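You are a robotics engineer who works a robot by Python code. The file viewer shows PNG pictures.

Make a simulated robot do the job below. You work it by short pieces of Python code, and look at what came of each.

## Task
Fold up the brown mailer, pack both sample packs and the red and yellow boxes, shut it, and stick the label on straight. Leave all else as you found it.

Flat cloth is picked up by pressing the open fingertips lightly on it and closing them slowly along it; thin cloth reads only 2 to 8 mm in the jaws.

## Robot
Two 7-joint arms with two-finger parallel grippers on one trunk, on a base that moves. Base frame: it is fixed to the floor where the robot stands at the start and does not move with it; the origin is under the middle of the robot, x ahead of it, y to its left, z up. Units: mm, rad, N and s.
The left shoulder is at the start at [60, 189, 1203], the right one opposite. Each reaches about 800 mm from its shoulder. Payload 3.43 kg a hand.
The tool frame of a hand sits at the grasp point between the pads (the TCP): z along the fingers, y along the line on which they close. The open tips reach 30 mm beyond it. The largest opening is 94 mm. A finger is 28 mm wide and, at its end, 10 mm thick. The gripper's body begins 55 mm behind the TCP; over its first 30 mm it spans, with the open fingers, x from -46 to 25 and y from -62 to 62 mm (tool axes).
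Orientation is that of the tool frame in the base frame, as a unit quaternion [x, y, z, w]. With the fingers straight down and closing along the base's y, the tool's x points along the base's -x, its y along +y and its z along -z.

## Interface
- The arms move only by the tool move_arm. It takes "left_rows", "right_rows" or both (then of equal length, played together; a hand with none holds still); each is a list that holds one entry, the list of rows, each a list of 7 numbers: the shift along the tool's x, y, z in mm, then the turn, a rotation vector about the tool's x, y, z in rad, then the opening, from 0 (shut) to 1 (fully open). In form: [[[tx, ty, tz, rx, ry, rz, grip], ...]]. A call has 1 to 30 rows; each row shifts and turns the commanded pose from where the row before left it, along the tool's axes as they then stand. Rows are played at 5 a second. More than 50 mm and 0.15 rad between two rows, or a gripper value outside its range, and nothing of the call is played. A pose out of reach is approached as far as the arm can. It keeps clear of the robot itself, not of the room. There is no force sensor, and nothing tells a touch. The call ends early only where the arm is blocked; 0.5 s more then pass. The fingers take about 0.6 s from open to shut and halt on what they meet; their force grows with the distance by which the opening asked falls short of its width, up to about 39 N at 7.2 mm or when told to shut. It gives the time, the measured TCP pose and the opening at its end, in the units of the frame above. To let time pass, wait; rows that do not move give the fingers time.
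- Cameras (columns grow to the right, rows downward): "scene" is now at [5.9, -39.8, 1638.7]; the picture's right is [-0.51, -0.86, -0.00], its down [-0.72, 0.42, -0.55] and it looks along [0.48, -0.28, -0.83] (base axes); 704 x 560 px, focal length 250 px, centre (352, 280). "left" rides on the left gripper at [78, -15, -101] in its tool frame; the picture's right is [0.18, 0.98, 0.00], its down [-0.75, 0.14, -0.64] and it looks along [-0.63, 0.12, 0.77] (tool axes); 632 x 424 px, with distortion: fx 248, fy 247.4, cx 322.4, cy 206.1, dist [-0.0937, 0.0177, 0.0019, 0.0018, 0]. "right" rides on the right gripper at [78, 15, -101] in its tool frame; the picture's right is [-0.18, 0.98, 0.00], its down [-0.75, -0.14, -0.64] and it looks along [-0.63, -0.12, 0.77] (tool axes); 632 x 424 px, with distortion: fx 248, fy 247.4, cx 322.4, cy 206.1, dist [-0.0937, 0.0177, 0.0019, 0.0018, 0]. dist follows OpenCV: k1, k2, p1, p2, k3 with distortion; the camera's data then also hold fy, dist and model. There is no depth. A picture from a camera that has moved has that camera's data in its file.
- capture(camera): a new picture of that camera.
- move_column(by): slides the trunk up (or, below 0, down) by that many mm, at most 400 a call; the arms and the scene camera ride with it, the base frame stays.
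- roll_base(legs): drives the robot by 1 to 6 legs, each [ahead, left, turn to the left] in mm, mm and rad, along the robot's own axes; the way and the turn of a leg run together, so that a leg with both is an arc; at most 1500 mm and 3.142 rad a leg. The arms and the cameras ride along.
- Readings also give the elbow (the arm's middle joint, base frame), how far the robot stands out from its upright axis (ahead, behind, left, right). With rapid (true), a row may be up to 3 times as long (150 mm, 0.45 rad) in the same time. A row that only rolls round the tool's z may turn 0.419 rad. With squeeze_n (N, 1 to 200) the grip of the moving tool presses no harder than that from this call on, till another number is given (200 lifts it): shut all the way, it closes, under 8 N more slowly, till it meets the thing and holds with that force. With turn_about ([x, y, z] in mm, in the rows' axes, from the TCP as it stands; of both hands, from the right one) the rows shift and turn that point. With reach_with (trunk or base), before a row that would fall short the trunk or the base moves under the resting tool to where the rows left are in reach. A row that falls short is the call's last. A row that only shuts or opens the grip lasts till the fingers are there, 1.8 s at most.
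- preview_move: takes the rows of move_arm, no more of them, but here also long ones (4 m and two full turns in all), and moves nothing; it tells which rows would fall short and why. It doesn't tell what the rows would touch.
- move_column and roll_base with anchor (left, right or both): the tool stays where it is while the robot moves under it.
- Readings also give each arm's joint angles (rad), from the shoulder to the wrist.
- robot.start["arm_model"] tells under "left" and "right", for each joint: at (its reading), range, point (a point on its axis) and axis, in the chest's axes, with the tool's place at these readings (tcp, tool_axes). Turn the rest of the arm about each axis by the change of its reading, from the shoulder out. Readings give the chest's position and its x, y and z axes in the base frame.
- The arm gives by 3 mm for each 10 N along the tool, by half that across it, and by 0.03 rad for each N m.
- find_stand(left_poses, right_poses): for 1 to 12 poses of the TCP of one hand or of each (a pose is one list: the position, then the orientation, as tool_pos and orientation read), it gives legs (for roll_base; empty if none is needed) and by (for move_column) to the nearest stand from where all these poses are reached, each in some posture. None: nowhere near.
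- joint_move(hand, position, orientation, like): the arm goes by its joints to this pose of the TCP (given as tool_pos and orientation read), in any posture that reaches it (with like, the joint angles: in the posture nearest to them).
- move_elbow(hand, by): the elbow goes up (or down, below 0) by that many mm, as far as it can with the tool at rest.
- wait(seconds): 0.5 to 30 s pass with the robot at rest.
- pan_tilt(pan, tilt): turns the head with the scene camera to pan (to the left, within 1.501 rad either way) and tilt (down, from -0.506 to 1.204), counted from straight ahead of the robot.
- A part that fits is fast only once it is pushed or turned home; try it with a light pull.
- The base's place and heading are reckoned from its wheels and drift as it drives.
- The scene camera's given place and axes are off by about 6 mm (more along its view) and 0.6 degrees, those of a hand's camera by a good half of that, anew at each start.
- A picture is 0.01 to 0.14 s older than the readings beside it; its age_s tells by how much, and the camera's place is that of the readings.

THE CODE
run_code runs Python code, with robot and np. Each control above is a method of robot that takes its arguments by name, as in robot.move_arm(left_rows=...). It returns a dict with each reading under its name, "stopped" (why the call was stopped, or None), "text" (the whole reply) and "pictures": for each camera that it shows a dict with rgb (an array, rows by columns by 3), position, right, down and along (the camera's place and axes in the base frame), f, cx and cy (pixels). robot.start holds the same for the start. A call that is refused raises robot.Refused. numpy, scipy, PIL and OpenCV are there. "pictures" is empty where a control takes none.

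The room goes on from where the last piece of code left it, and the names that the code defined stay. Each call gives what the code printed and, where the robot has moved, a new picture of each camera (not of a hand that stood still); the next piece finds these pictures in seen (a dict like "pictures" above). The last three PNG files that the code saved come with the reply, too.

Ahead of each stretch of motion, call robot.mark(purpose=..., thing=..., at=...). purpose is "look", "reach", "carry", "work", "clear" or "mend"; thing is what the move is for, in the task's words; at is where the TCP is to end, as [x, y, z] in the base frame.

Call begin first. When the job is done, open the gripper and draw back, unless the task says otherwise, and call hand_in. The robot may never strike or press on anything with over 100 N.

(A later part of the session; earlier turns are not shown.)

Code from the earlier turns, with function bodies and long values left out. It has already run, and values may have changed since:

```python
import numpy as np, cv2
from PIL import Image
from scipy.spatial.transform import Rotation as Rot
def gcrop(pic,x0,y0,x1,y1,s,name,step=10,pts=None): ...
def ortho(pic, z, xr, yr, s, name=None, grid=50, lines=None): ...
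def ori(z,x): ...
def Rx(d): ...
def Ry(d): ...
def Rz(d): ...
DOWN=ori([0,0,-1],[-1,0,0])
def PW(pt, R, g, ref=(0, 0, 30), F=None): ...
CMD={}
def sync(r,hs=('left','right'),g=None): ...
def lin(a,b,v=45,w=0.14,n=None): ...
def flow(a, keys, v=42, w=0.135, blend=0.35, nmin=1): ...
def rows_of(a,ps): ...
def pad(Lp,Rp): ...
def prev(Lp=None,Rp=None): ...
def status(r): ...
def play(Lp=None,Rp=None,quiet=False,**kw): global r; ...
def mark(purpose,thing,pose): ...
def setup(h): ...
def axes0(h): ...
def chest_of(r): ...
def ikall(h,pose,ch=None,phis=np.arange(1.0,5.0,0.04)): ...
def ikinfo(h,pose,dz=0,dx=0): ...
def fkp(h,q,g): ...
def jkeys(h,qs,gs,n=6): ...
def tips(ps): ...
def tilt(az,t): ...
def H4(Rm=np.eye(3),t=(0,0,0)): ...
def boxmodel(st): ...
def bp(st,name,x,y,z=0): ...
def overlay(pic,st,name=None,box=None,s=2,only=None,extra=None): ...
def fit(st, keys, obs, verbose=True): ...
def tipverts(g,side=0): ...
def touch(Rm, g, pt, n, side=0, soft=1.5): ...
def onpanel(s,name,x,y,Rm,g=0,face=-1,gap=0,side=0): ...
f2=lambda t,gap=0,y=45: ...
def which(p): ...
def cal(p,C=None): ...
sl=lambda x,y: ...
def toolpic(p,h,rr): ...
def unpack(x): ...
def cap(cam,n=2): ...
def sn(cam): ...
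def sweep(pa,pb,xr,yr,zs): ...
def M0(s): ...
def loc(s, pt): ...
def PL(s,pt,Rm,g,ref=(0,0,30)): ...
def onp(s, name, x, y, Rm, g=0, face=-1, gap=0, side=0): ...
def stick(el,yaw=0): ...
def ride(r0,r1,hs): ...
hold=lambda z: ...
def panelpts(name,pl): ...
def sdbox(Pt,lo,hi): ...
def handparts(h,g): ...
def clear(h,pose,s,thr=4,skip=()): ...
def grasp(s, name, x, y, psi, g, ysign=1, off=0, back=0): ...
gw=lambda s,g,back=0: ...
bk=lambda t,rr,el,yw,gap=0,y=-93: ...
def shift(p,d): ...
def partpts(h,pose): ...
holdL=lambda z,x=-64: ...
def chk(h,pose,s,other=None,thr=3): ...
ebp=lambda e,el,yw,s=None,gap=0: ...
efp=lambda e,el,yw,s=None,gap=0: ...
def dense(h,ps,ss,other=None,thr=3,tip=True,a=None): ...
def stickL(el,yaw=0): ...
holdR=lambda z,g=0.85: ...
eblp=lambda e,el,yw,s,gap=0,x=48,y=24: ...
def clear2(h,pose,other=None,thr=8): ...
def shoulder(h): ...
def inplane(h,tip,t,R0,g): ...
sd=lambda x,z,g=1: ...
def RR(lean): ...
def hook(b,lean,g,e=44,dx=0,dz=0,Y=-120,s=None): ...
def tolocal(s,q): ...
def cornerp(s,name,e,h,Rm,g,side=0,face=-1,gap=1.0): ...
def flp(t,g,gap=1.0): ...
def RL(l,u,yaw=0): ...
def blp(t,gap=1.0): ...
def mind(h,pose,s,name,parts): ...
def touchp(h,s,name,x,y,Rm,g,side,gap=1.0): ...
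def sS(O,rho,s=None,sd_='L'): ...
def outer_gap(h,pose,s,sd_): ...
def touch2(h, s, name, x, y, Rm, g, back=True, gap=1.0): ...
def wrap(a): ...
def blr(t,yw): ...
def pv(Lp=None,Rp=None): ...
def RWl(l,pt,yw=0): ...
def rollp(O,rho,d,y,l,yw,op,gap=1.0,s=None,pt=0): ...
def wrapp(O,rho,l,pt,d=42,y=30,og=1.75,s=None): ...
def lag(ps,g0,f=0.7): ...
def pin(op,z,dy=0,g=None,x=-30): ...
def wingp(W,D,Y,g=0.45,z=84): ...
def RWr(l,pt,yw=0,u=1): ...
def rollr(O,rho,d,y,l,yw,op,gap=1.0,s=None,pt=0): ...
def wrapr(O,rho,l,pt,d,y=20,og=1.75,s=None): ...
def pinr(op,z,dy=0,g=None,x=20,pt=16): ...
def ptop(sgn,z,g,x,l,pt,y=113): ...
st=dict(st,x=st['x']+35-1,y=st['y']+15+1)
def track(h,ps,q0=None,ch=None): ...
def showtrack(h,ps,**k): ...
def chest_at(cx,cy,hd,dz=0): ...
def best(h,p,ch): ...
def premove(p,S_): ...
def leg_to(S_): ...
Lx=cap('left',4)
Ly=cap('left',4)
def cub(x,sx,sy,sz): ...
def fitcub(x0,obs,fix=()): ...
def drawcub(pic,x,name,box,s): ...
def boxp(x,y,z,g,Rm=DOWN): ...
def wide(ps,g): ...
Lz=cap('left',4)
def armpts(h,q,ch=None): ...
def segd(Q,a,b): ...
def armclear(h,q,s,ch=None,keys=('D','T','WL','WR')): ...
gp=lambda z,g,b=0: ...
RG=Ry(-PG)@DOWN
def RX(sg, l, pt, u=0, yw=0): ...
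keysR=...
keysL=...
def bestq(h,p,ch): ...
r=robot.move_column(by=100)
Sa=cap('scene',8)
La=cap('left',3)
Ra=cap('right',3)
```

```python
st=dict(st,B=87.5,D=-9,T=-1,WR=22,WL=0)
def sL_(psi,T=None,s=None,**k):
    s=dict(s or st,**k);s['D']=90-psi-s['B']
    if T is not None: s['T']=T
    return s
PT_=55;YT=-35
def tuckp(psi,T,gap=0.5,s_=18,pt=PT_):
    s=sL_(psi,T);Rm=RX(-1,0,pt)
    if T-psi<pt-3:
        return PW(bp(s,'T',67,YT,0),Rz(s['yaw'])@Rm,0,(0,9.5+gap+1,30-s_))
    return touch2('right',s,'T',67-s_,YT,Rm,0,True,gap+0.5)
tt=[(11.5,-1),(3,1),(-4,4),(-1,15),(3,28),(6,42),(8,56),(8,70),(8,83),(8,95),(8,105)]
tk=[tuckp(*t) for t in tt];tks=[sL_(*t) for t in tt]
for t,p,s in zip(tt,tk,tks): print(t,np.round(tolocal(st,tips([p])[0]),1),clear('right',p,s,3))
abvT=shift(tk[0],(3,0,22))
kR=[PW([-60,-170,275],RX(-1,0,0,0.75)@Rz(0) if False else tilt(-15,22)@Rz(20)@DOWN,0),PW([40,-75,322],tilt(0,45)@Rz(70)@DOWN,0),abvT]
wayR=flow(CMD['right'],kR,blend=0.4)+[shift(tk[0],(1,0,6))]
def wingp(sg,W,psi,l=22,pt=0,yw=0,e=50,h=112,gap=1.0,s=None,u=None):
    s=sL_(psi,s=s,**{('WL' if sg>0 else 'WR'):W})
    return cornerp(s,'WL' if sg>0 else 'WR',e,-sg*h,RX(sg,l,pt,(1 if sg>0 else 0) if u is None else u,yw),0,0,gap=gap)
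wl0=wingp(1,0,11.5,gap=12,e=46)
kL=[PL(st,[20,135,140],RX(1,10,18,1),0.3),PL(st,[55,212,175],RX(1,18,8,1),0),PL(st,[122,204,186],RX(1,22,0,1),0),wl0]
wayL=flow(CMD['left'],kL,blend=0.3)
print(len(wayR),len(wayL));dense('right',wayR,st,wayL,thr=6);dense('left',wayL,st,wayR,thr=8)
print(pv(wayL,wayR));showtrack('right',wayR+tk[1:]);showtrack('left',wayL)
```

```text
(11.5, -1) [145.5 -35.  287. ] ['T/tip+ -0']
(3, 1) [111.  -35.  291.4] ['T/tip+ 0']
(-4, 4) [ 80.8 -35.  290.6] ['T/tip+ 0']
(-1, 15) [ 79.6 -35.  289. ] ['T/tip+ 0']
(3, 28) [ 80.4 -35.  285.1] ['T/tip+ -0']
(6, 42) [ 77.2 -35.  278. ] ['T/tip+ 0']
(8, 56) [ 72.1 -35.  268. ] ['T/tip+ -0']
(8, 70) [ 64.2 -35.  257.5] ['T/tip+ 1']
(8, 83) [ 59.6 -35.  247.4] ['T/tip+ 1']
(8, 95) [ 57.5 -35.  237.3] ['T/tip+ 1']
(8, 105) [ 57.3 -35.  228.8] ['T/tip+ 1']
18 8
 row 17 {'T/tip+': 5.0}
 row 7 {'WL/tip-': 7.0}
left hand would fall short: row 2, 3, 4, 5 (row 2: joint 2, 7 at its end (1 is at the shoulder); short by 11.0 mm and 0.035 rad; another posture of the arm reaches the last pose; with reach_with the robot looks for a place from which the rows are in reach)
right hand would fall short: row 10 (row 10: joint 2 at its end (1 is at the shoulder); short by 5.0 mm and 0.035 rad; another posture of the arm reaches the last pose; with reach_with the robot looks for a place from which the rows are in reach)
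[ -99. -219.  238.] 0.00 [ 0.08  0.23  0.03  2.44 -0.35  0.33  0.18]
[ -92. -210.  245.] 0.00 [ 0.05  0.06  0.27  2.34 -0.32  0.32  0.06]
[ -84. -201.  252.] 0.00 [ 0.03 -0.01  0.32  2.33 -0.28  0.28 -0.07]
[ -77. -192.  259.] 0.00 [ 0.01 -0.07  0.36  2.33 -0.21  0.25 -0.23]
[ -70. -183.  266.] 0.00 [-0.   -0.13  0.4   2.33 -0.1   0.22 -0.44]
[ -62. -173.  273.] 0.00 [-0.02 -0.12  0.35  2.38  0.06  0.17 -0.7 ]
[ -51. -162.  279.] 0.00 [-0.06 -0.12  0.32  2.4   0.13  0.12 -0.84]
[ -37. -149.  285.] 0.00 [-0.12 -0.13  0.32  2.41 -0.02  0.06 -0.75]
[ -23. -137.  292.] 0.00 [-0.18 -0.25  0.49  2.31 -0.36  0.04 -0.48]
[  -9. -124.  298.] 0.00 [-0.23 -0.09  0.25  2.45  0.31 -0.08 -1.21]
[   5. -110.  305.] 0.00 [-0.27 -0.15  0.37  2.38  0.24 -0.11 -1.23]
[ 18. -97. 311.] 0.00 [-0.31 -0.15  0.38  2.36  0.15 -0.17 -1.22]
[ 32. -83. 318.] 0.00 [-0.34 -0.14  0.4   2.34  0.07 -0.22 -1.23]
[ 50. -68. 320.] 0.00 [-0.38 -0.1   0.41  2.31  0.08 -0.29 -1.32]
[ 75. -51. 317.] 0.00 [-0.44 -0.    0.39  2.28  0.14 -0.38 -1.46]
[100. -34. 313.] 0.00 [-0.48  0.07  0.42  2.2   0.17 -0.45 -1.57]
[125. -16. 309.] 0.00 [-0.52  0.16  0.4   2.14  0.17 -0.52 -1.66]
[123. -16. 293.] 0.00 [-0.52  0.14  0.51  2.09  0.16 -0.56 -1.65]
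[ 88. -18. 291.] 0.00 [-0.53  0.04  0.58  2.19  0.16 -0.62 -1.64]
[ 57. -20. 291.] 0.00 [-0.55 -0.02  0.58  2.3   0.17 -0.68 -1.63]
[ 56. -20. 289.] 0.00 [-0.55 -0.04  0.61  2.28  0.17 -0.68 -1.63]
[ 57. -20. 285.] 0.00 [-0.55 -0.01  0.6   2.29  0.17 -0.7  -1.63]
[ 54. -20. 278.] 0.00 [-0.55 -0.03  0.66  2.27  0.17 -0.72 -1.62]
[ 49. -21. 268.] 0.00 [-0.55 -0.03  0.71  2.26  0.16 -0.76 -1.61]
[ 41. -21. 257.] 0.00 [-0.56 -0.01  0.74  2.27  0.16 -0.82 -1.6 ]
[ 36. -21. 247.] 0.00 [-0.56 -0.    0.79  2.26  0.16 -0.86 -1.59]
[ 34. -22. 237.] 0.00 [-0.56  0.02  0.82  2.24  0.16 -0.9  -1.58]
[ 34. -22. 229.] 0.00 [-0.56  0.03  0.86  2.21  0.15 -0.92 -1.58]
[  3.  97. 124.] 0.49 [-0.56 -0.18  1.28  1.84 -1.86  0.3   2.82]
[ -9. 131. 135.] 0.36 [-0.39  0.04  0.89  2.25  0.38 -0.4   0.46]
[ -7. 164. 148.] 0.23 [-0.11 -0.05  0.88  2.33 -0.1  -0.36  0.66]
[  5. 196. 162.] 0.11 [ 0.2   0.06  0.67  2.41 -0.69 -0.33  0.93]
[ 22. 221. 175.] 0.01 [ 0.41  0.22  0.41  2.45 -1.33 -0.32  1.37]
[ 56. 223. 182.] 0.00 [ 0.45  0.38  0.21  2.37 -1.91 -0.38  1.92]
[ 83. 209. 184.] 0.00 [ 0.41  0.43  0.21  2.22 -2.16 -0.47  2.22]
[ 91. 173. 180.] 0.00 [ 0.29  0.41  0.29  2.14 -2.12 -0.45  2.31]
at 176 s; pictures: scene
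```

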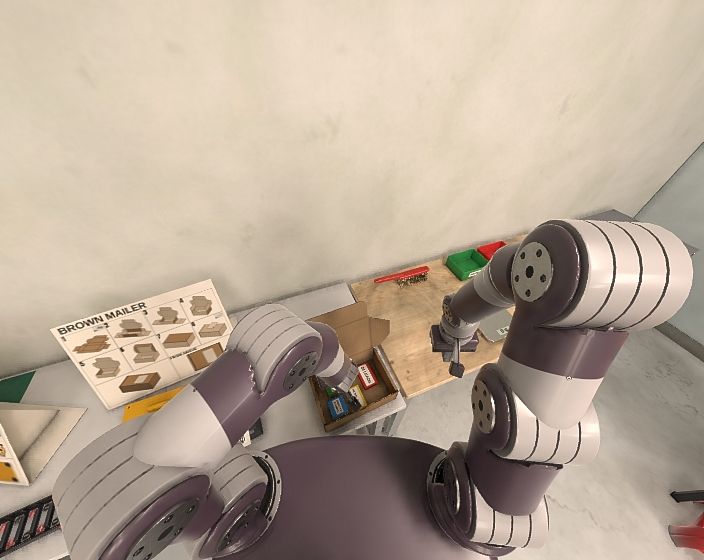

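```python
import itertools
okL=[]
for (l1,p1),(l2,p2) in itertools.product(((0,0),(4,4),(0,8)),((10,0),(16,0))):
    kL=[PL(st,[30,120,145],RX(1,l1,p1,1),0.3),PL(st,[50,210,178],RX(1,l2,p2,1),0),PL(st,[122,204,186],RX(1,22,0,1),0),wl0]
    w_=flow(CMD['left'],kL,blend=0.3);t=pv(w_);print('L',l1,p1,l2,p2,len(w_),t[:110])
    if 'every row' in t: okL.append(w_)
okR=[]
for t1,t2 in itertools.product((10,18,26),(36,46)):
    kR=[inplane('right',[-30,-175,270],t1,Rz(25)@DOWN,0),inplane('right',[62,-70,320],t2,Rz(72)@DOWN,0),abvT]
    w_=flow(CMD['right'],kR,blend=0.4)+[shift(tk[0],(1,0,6))];t=pv(None,w_+tk[1:]);print('R',t1,t2,len(w_),t[:110])
    if 'every row' in t: okR.append(w_)
```

```text
L 0 0 10 0 9 every row is in reach
L 0 0 16 0 9 every row is in reach
L 4 4 10 0 9 every row is in reach
L 4 4 16 0 9 every row is in reach
L 0 8 10 0 8 every row is in reach
L 0 8 16 0 8 every row is in reach
R 10 36 18 right hand would fall short: row 15, 25, 26, 27, 28 (row 15: joint 2 at its end (1 is at the shoulder); short 
R 10 46 18 right hand would fall short: row 13, 25, 26, 27, 28 (row 13: joint 2 at its end (1 is at the shoulder); short 
R 18 36 18 right hand would fall short: row 15, 26, 27, 28 (row 15: joint 2 at its end (1 is at the shoulder); short by 1
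R 18 46 18 right hand would fall short: row 12, 25, 26, 27, 28 (row 12: joint 2 at its end (1 is at the shoulder); short 
R 26 36 18 right hand would fall short: row 15, 25, 26, 27, 28 (row 15: joint 2 at its end (1 is at the shoulder); short 
R 26 46 18 right hand would fall short: row 24, 25, 26, 27, 28 (row 24: joint 2, 5 at its end (1 is at the shoulder); sho
at 176 s; pictures: scene
```

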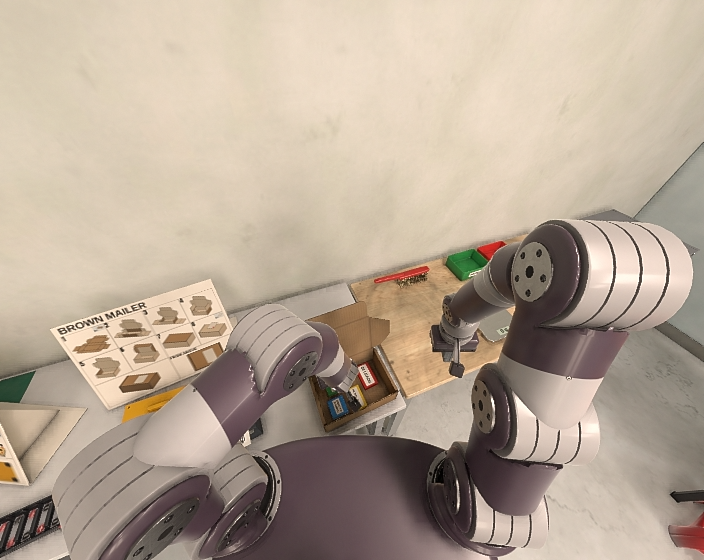

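```python
def tuckp(psi,T,gap=0.5,s_=18,pt=PT_,yw=4.3):
    s=sL_(psi,T);Rm=Rz(yw)@RX(-1,0,pt)
    if T-psi<pt-3:
        return PW(bp(s,'T',67,YT,0),Rz(s['yaw'])@Rm,0,(0,9.5+gap+1,30-s_))
    return touch2('right',s,'T',67-s_,YT,Rm,0,True,gap+0.5)
tk=[tuckp(*t) for t in tt];abvT=shift(tk[0],(3,0,22))
def inpath(h,keys,v=42):
    # keys: (tip,tilt,roll,g); the tool axis stays in the arm's plane all the way
    K=[np.r_[k[0],k[1],k[2],k[3]] for k in keys];D=[]
    for a,b in zip(K[:-1],K[1:]):
        n=int(np.ceil(20*max(np.linalg.norm(b[:3]-a[:3])/v,np.hypot(b[3]-a[3],b[4]-a[4])/7.6)));D+=[a+(b-a)*t for t in np.arange(n)/n]
    D=np.array(D+[K[-1]]);N=len(D);D2=np.array([D[i-min(14,i,N-1-i):i+min(14,i,N-1-i)+1].mean(0) for i in range(N)])
    n=int(np.ceil((N-1)/20));return [inplane(h,d[:3],d[3],Rz(d[4])@DOWN,d[5]) for d in D2[np.round(np.linspace(0,N-1,n+1)).astype(int)[1:]]]
tipT=tips([abvT])[0];okR=[]
for x1,t1,t2 in ((-70,14,46),(-70,22,50),(-50,22,50),(-50,30,52),(-80,30,52)):
    a=inplane('right',[x1-15,-208,243],t1*0.5,Rz(-12)@DOWN,0)
    w_=lin(CMD['right'],a)+inpath('right',[([x1-15,-208,243],t1*0.5,-12,0),([x1+30,-165,275],t1,25,0),([62,-70,322],t2,78,0),(tipT,55,98,0)])+[shift(tk[0],(1,0,6))]
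    t=pv(None,w_);t2_=pv(None,w_[1::2]+tk);print(x1,t1,t2,len(w_),t[:120],'|',t2_[:120])
    if 'every row' in t and 'every row' in t2_: okR.append(w_)
```

```text
-70 14 46 20 every row is in reach | right hand would fall short: row 7, 9, 10, 11, 12, 13, 14, 15, 16, 17, 18, 19, 20, 21 (row 7: joint 2 at its end (1 is a
-70 22 50 19 right hand would fall short: row 12, 15, 19 (row 12: joint 2 at its end (1 is at the shoulder); short by 17.0 mm and 0.1 | right hand would fall short: row 6, 7, 8, 9, 10, 11, 12, 13, 14, 15, 16, 17, 18, 19, 20 (row 6: joint 2 at its end (1 is
-50 22 50 19 every row is in reach | every row is in reach
-50 30 52 20 right hand would fall short: row 10 (row 10: joint 2 at its end (1 is at the shoulder); short by 10.0 mm and 0.07 rad; a | right hand would fall short: row 5 (row 5: joint 2 at its end (1 is at the shoulder); short by 10.0 mm and 0.087 rad; an
-80 30 52 20 right hand would fall short: row 9, 13, 17 (row 9: joint 2 at its end (1 is at the shoulder); short by 10.0 mm and 0.087 | right hand would fall short: row 5, 6, 7, 8, 9, 10, 11, 12, 13, 14, 15, 16, 17, 18, 19, 20, 21 (row 5: joint 2 at its en
at 176 s; pictures: scene
```

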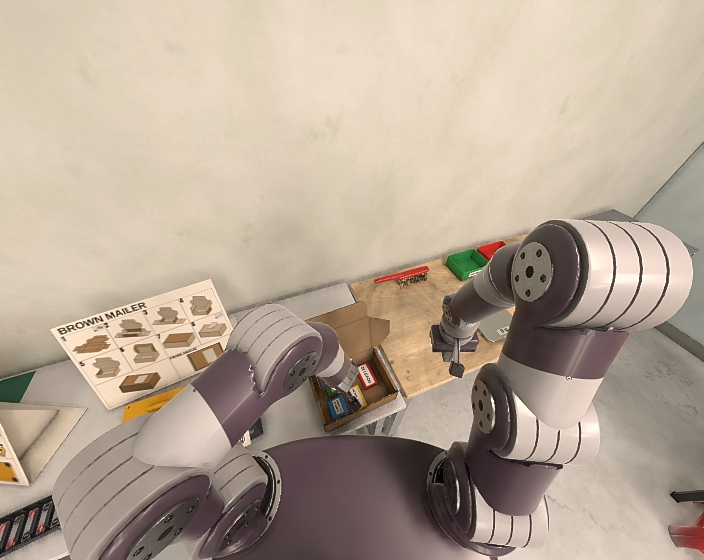

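```python
wayR=okR[0];wayL=okL[3]
def retime(a,ps,n):
    D=[a]+ps;out=[]
    for x in np.arange(1,n+1)/n*len(ps):
        i=min(int(x),len(ps)-1);f=x-i;p,q=D[i],D[i+1];ang=Rot.from_matrix(p[1].T@q[1]).as_rotvec()
        out.append((p[0]+(q[0]-p[0])*f,p[1]@Rot.from_rotvec(ang*f).as_matrix(),p[2]+(q[2]-p[2])*f))
    return out
wayL=retime(CMD['left'],wayL,13)
dense('right',wayR,st,wayL,thr=6);dense('left',wayL,st,wayR,thr=7)
t=pv(wayL,wayR);print(t)
if 'every row' in t:
    mark('reach','tuck flap and left wing of the lid',tk[0])
    play(wayL,wayR,squeeze_n=200)
    ps_=cap('scene',5);pl_=cap('left',3);pr_=cap('right',3)
    overlay(ps_,st,'a.png',(230,250,430,440),5)
    overlay(pl_,st,'b.png',(0,0,632,424),1.6)
    overlay(pr_,st,'c.png',(0,0,632,424),1.6)
```

```text
row 18 {'T/tip+': 5.0}
 row 11 {'WL/tip-': 7.0}
every row is in reach
left tip [ 89.8 171.  177.5] err [-1.1 -1.6 -2.2] rot [ 0.1 -0.1  0. ] w 0.0 q [0.295, 0.52, 0.072, 2.279, -2.07, -0.435, 2.244]
right tip [122.  -13.1 293.4] err [-0.8  1.3  0.4] rot [-0.  -0.1 -0.2] w 0.0 q [-0.492, 0.417, 0.012, 2.381, 0.009, -0.632, -1.578]
t 181.7 chest z 1197.0 stopped None
at 182 s; pictures: scene, right, left, a.png, b.png, c.png
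```

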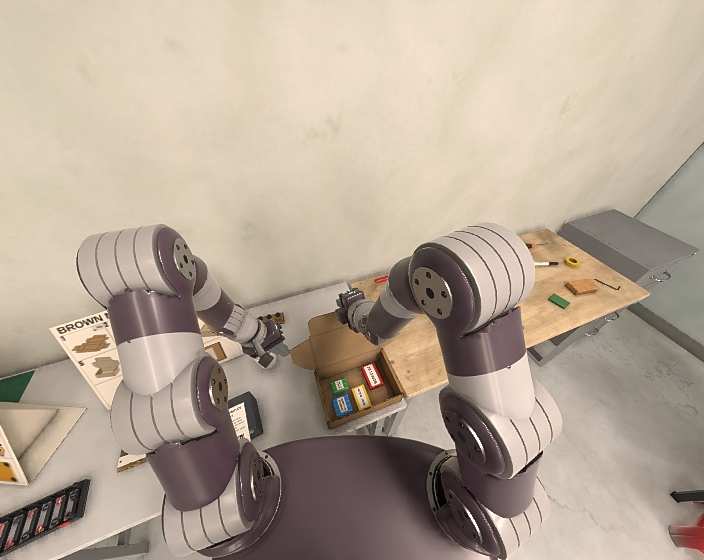

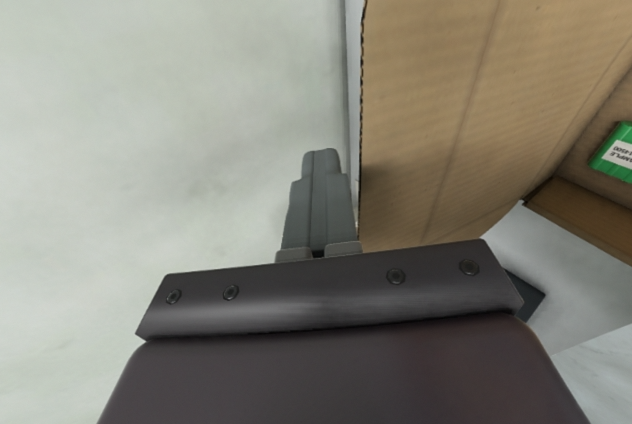

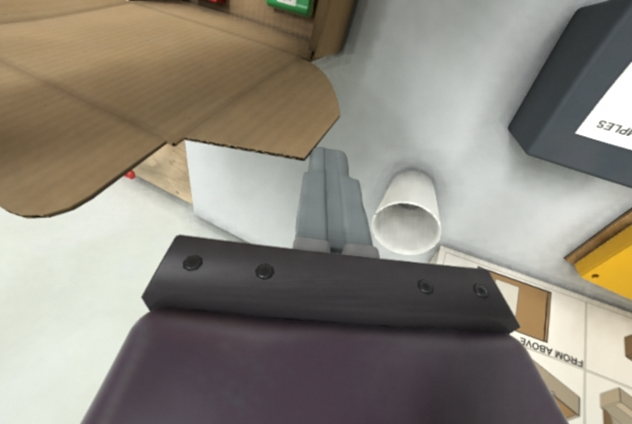

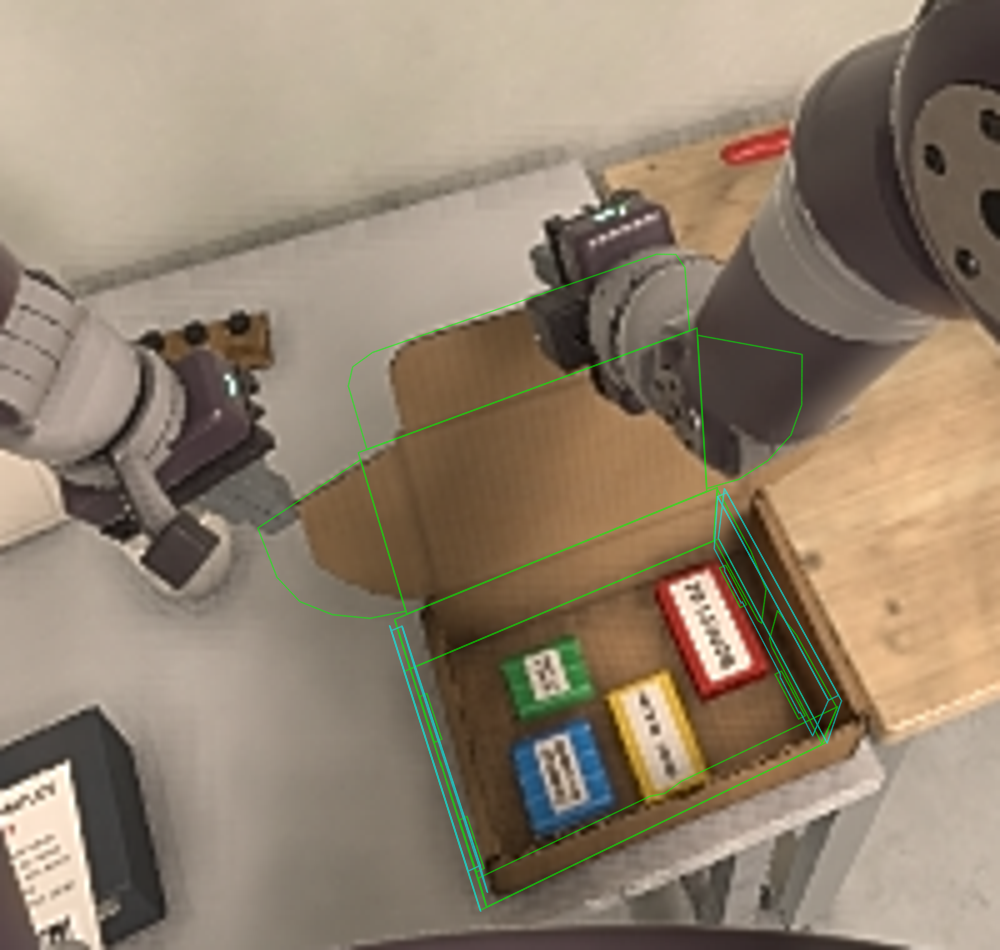

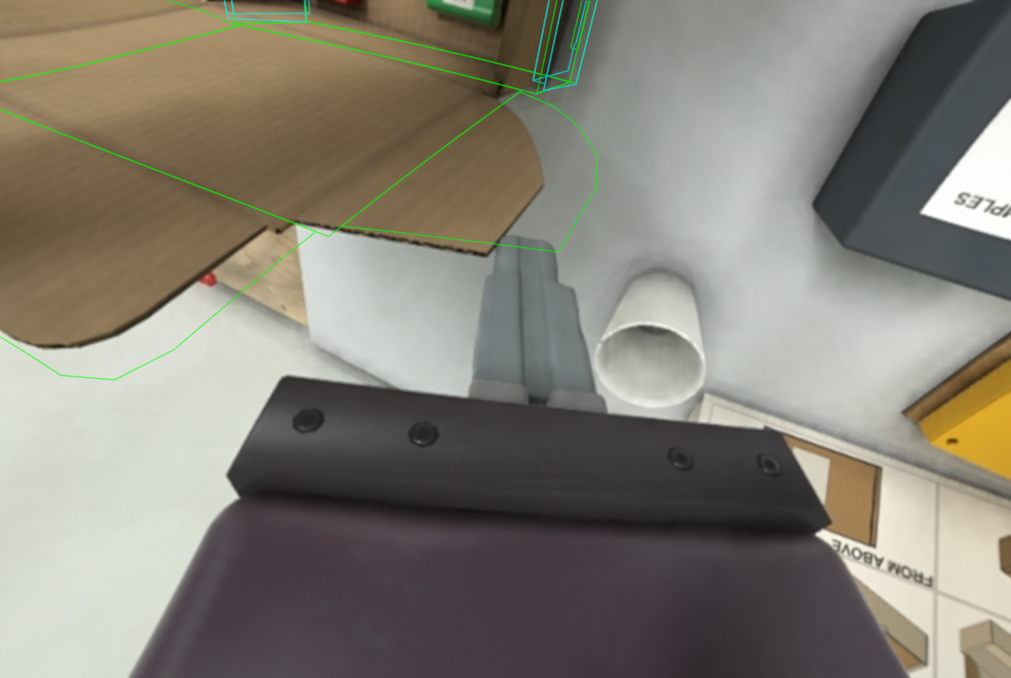

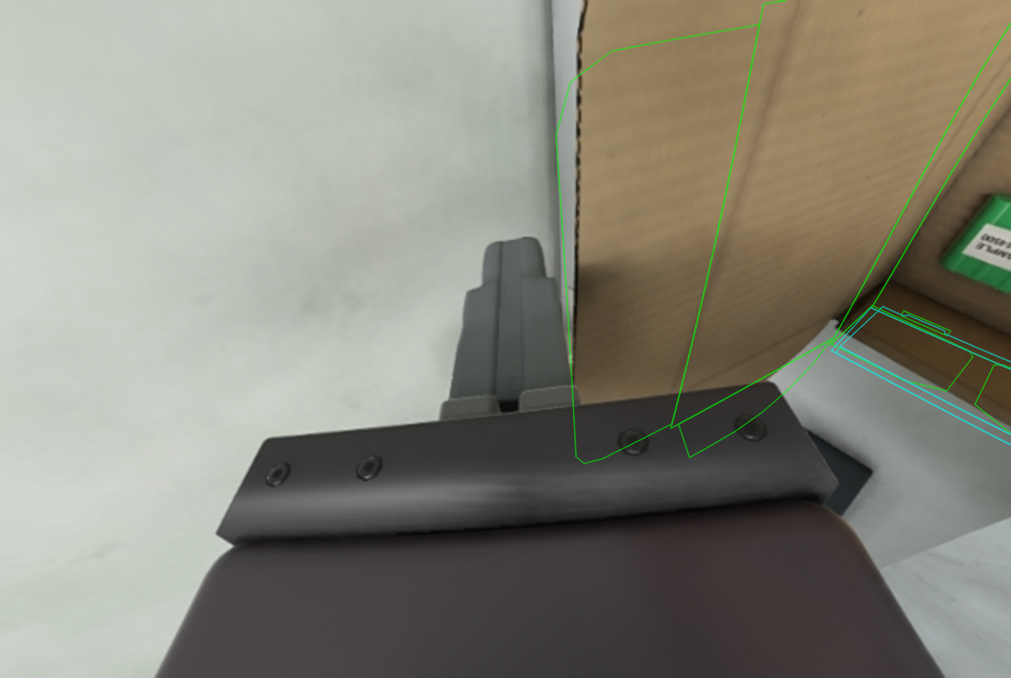

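```python
import inspect
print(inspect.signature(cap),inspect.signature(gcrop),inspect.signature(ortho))
ps_=cap('scene',4);pl_=cap('left',4);pr_=cap('right',4)
overlay(ps_,st,'a.png',(200,80,520,340),3.5,only=['D','T','WL','WR','F','SL','SR'])
overlay(pl_,st,'b.png',None,2,only=['D','T','WL','WR','F','SL','SR'])
overlay(pr_,st,'c.png',None,2,only=['D','T','WL','WR','F','SL','SR'])
```

```text
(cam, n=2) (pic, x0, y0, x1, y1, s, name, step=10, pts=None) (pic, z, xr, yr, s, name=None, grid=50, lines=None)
at 182 s; pictures: a.png, b.png, c.png
```

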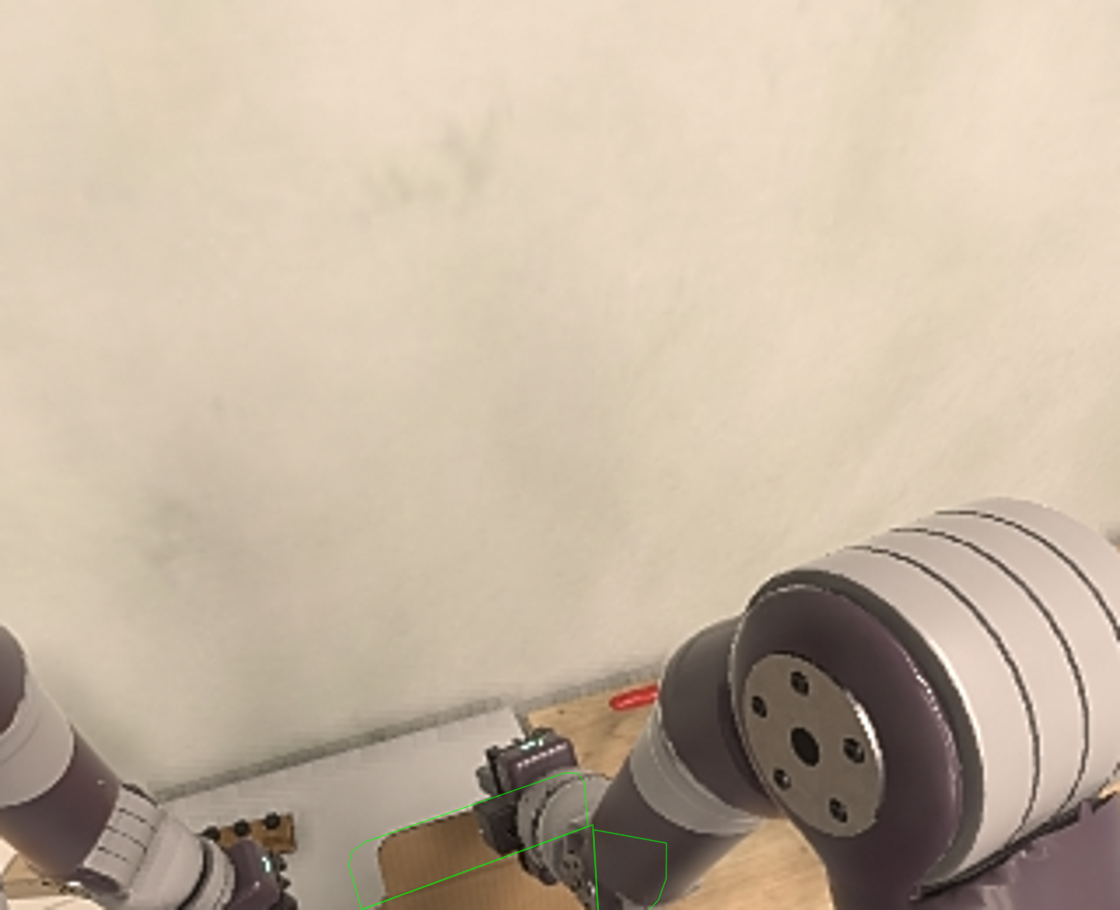

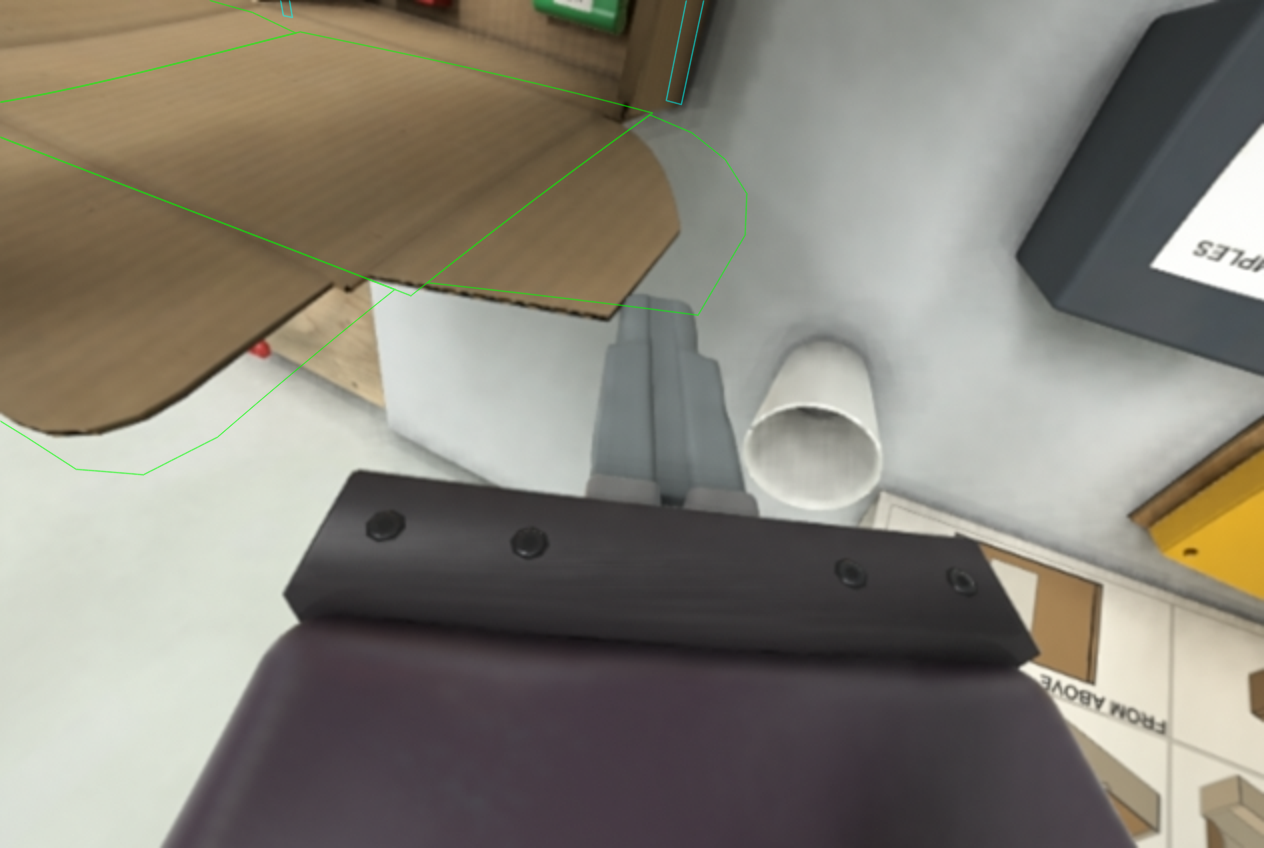

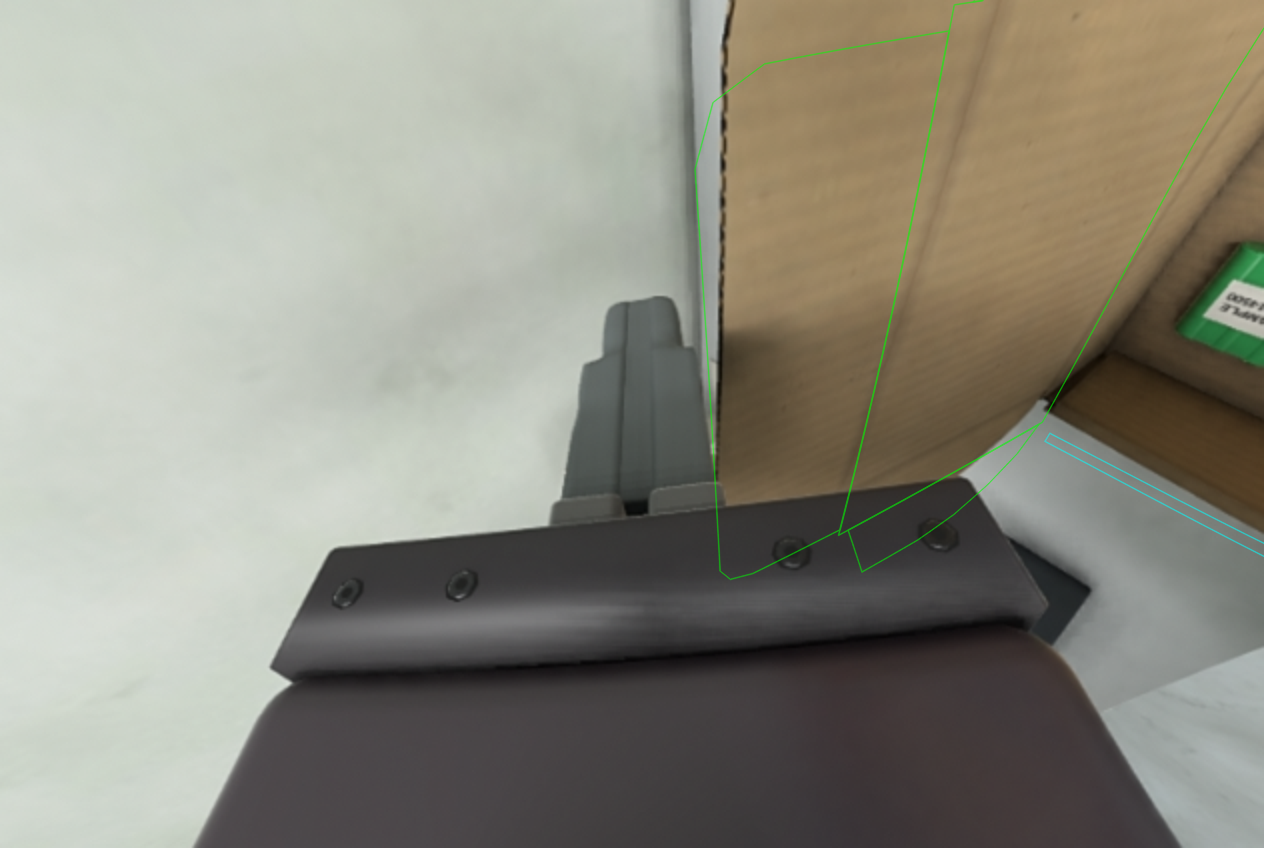

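```python
Image.fromarray(ps_['rgb']).resize((1408,1120),Image.BICUBIC).save('a.png')
gcrop(ps_,260,280,460,480,6,'b.png',10)
gcrop(pl_,130,0,380,180,5,'c.png',10)
```

```text
at 182 s; pictures: a.png, b.png, c.png
```

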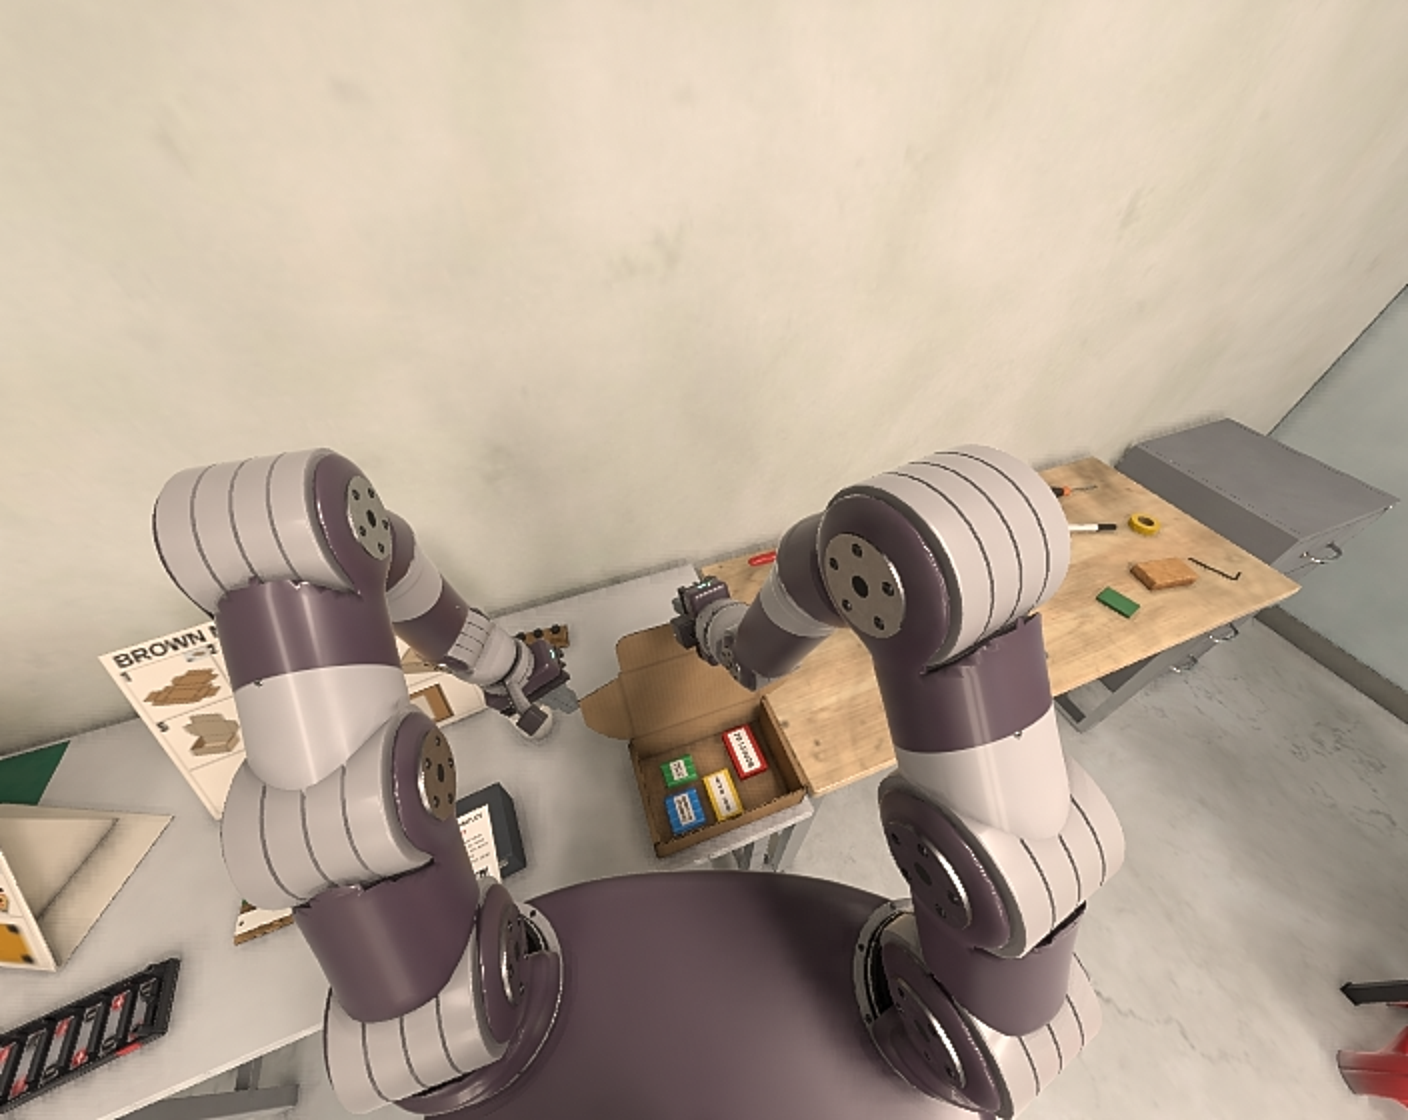

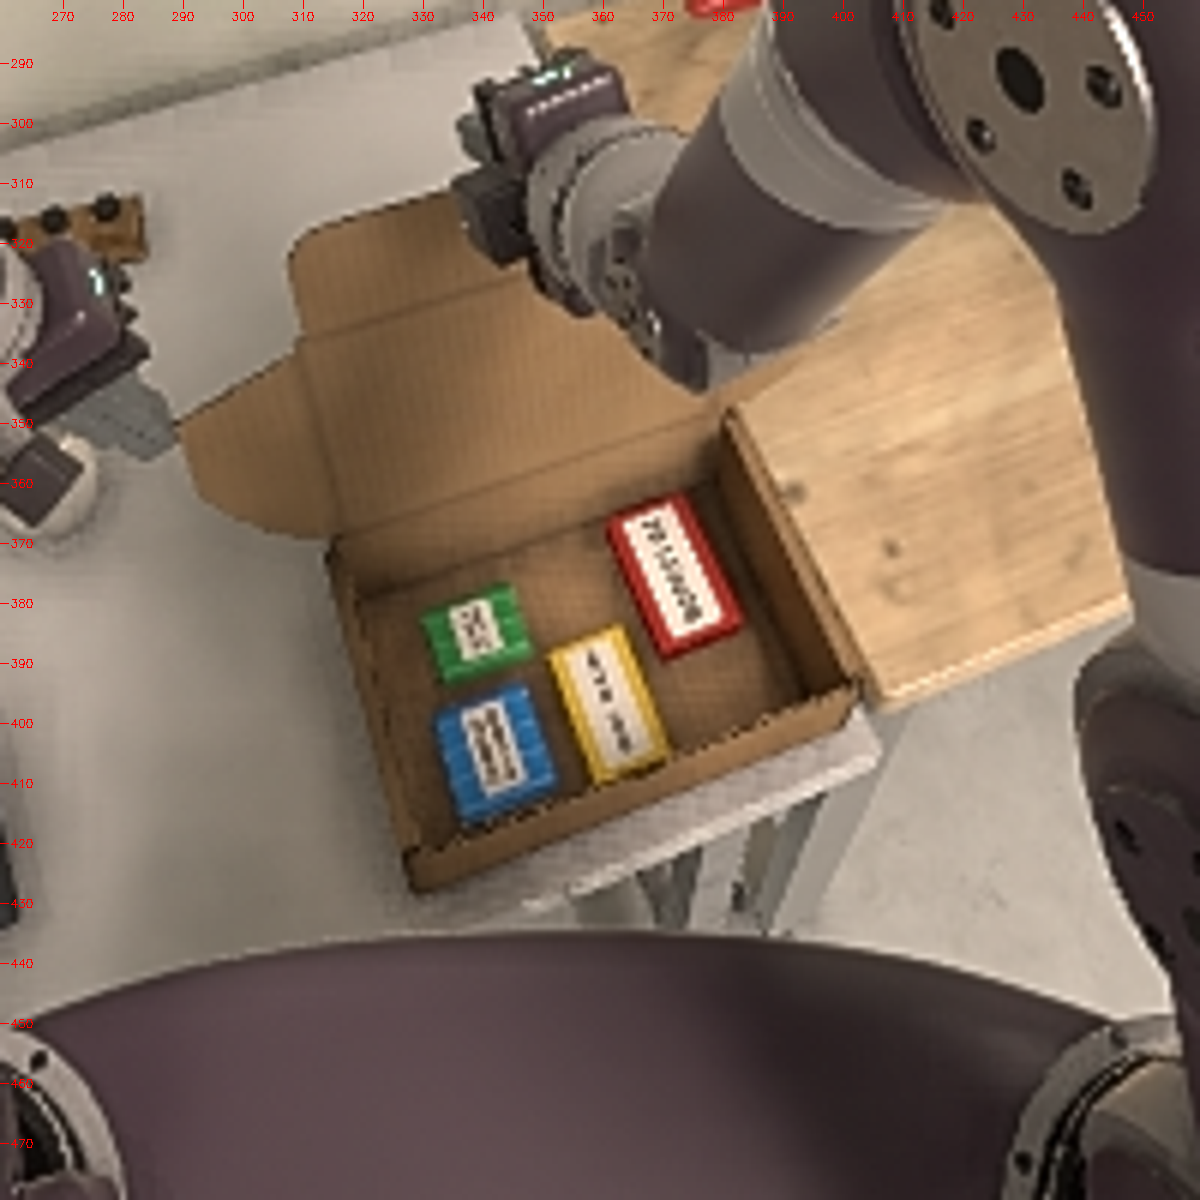

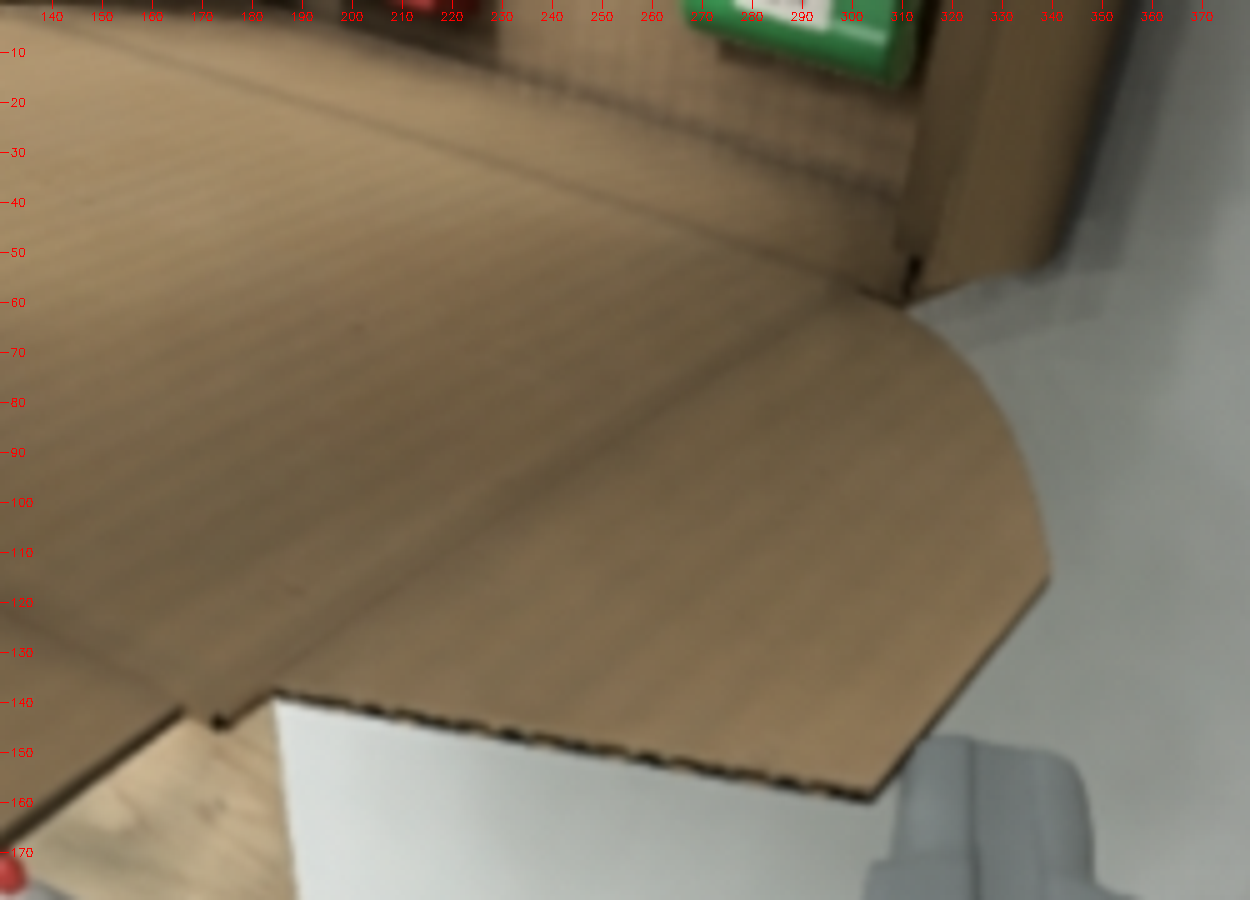

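```python
st_old=dict(st)
obs=[(pl_,'WL',(64,-123,0),(303.8,159.3)),(pl_,'WL',(0,-146,0),(184.5,138.3)),(pl_,'D',(152,106,0),(173.5,144)),(pl_,'T',(0,101,0),(166,141.5)),(pl_,'D',(0,106,0),(301,57)),(pl_,'B',(72,114,0),(311,61)),
(ps_,'F',(72,-114,0),(327.3,421.3)),(ps_,'F',(0,-114,-1.5),(328.8,428)),(ps_,'F',(72,114,0),(402.3,393)),(ps_,'F',(0,114,-1.5),(400.5,400.3)),(ps_,'D',(152,106,0),(309,336)),(ps_,'WL',(64,-123,0),(289,350.5)),(ps_,'B',(72,114,0),(314.5,369.3)),(ps_,'B',(72,-114,0),(381,347.5))]
s1=fit(st,['x','y','yaw','D','WL'],obs)
s2=fit(st,['x','y','yaw','D','WL'],obs[6:])
overlay(ps_,s1,'a.png',(260,280,460,480),5,only=['D','T','WL','WR','F','SL','SR','base'])
overlay(pl_,s1,'b.png',None,2,only=['D','T','WL','WR','F','SL','SR','B'])
overlay(pr_,s1,'c.png',None,2,only=['D','T','WL','WR','F','SL','SR','B','IL'])
```

```text
{'x': -26.2, 'y': -5.3, 'yaw': -0.2, 'D': -9.4, 'WL': 0.5} res [ 1.4 -0.1 -3.7  0.6 -1.1  1.  -0.7  0.1  2.8 -0.1  0.8 -1.5  0.4 -0.1  0.6 -0.3 -1.  -0.5 -2.5  0.2 -0.7 -0.6 -0.9 -1.3 -0.4 -0.1 -1.5 -0.3]
{'x': -27.7, 'y': -6.8, 'yaw': -0.6, 'D': -8.5, 'WL': 3.7} res [ 0.8  0.   1.  -0.1 -0.4  0.1 -1.9  0.8  0.3 -0.1  0.2 -0.1  0.3 -0.2 -0.6  0.1]
at 182 s; pictures: a.png, b.png, c.png
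```

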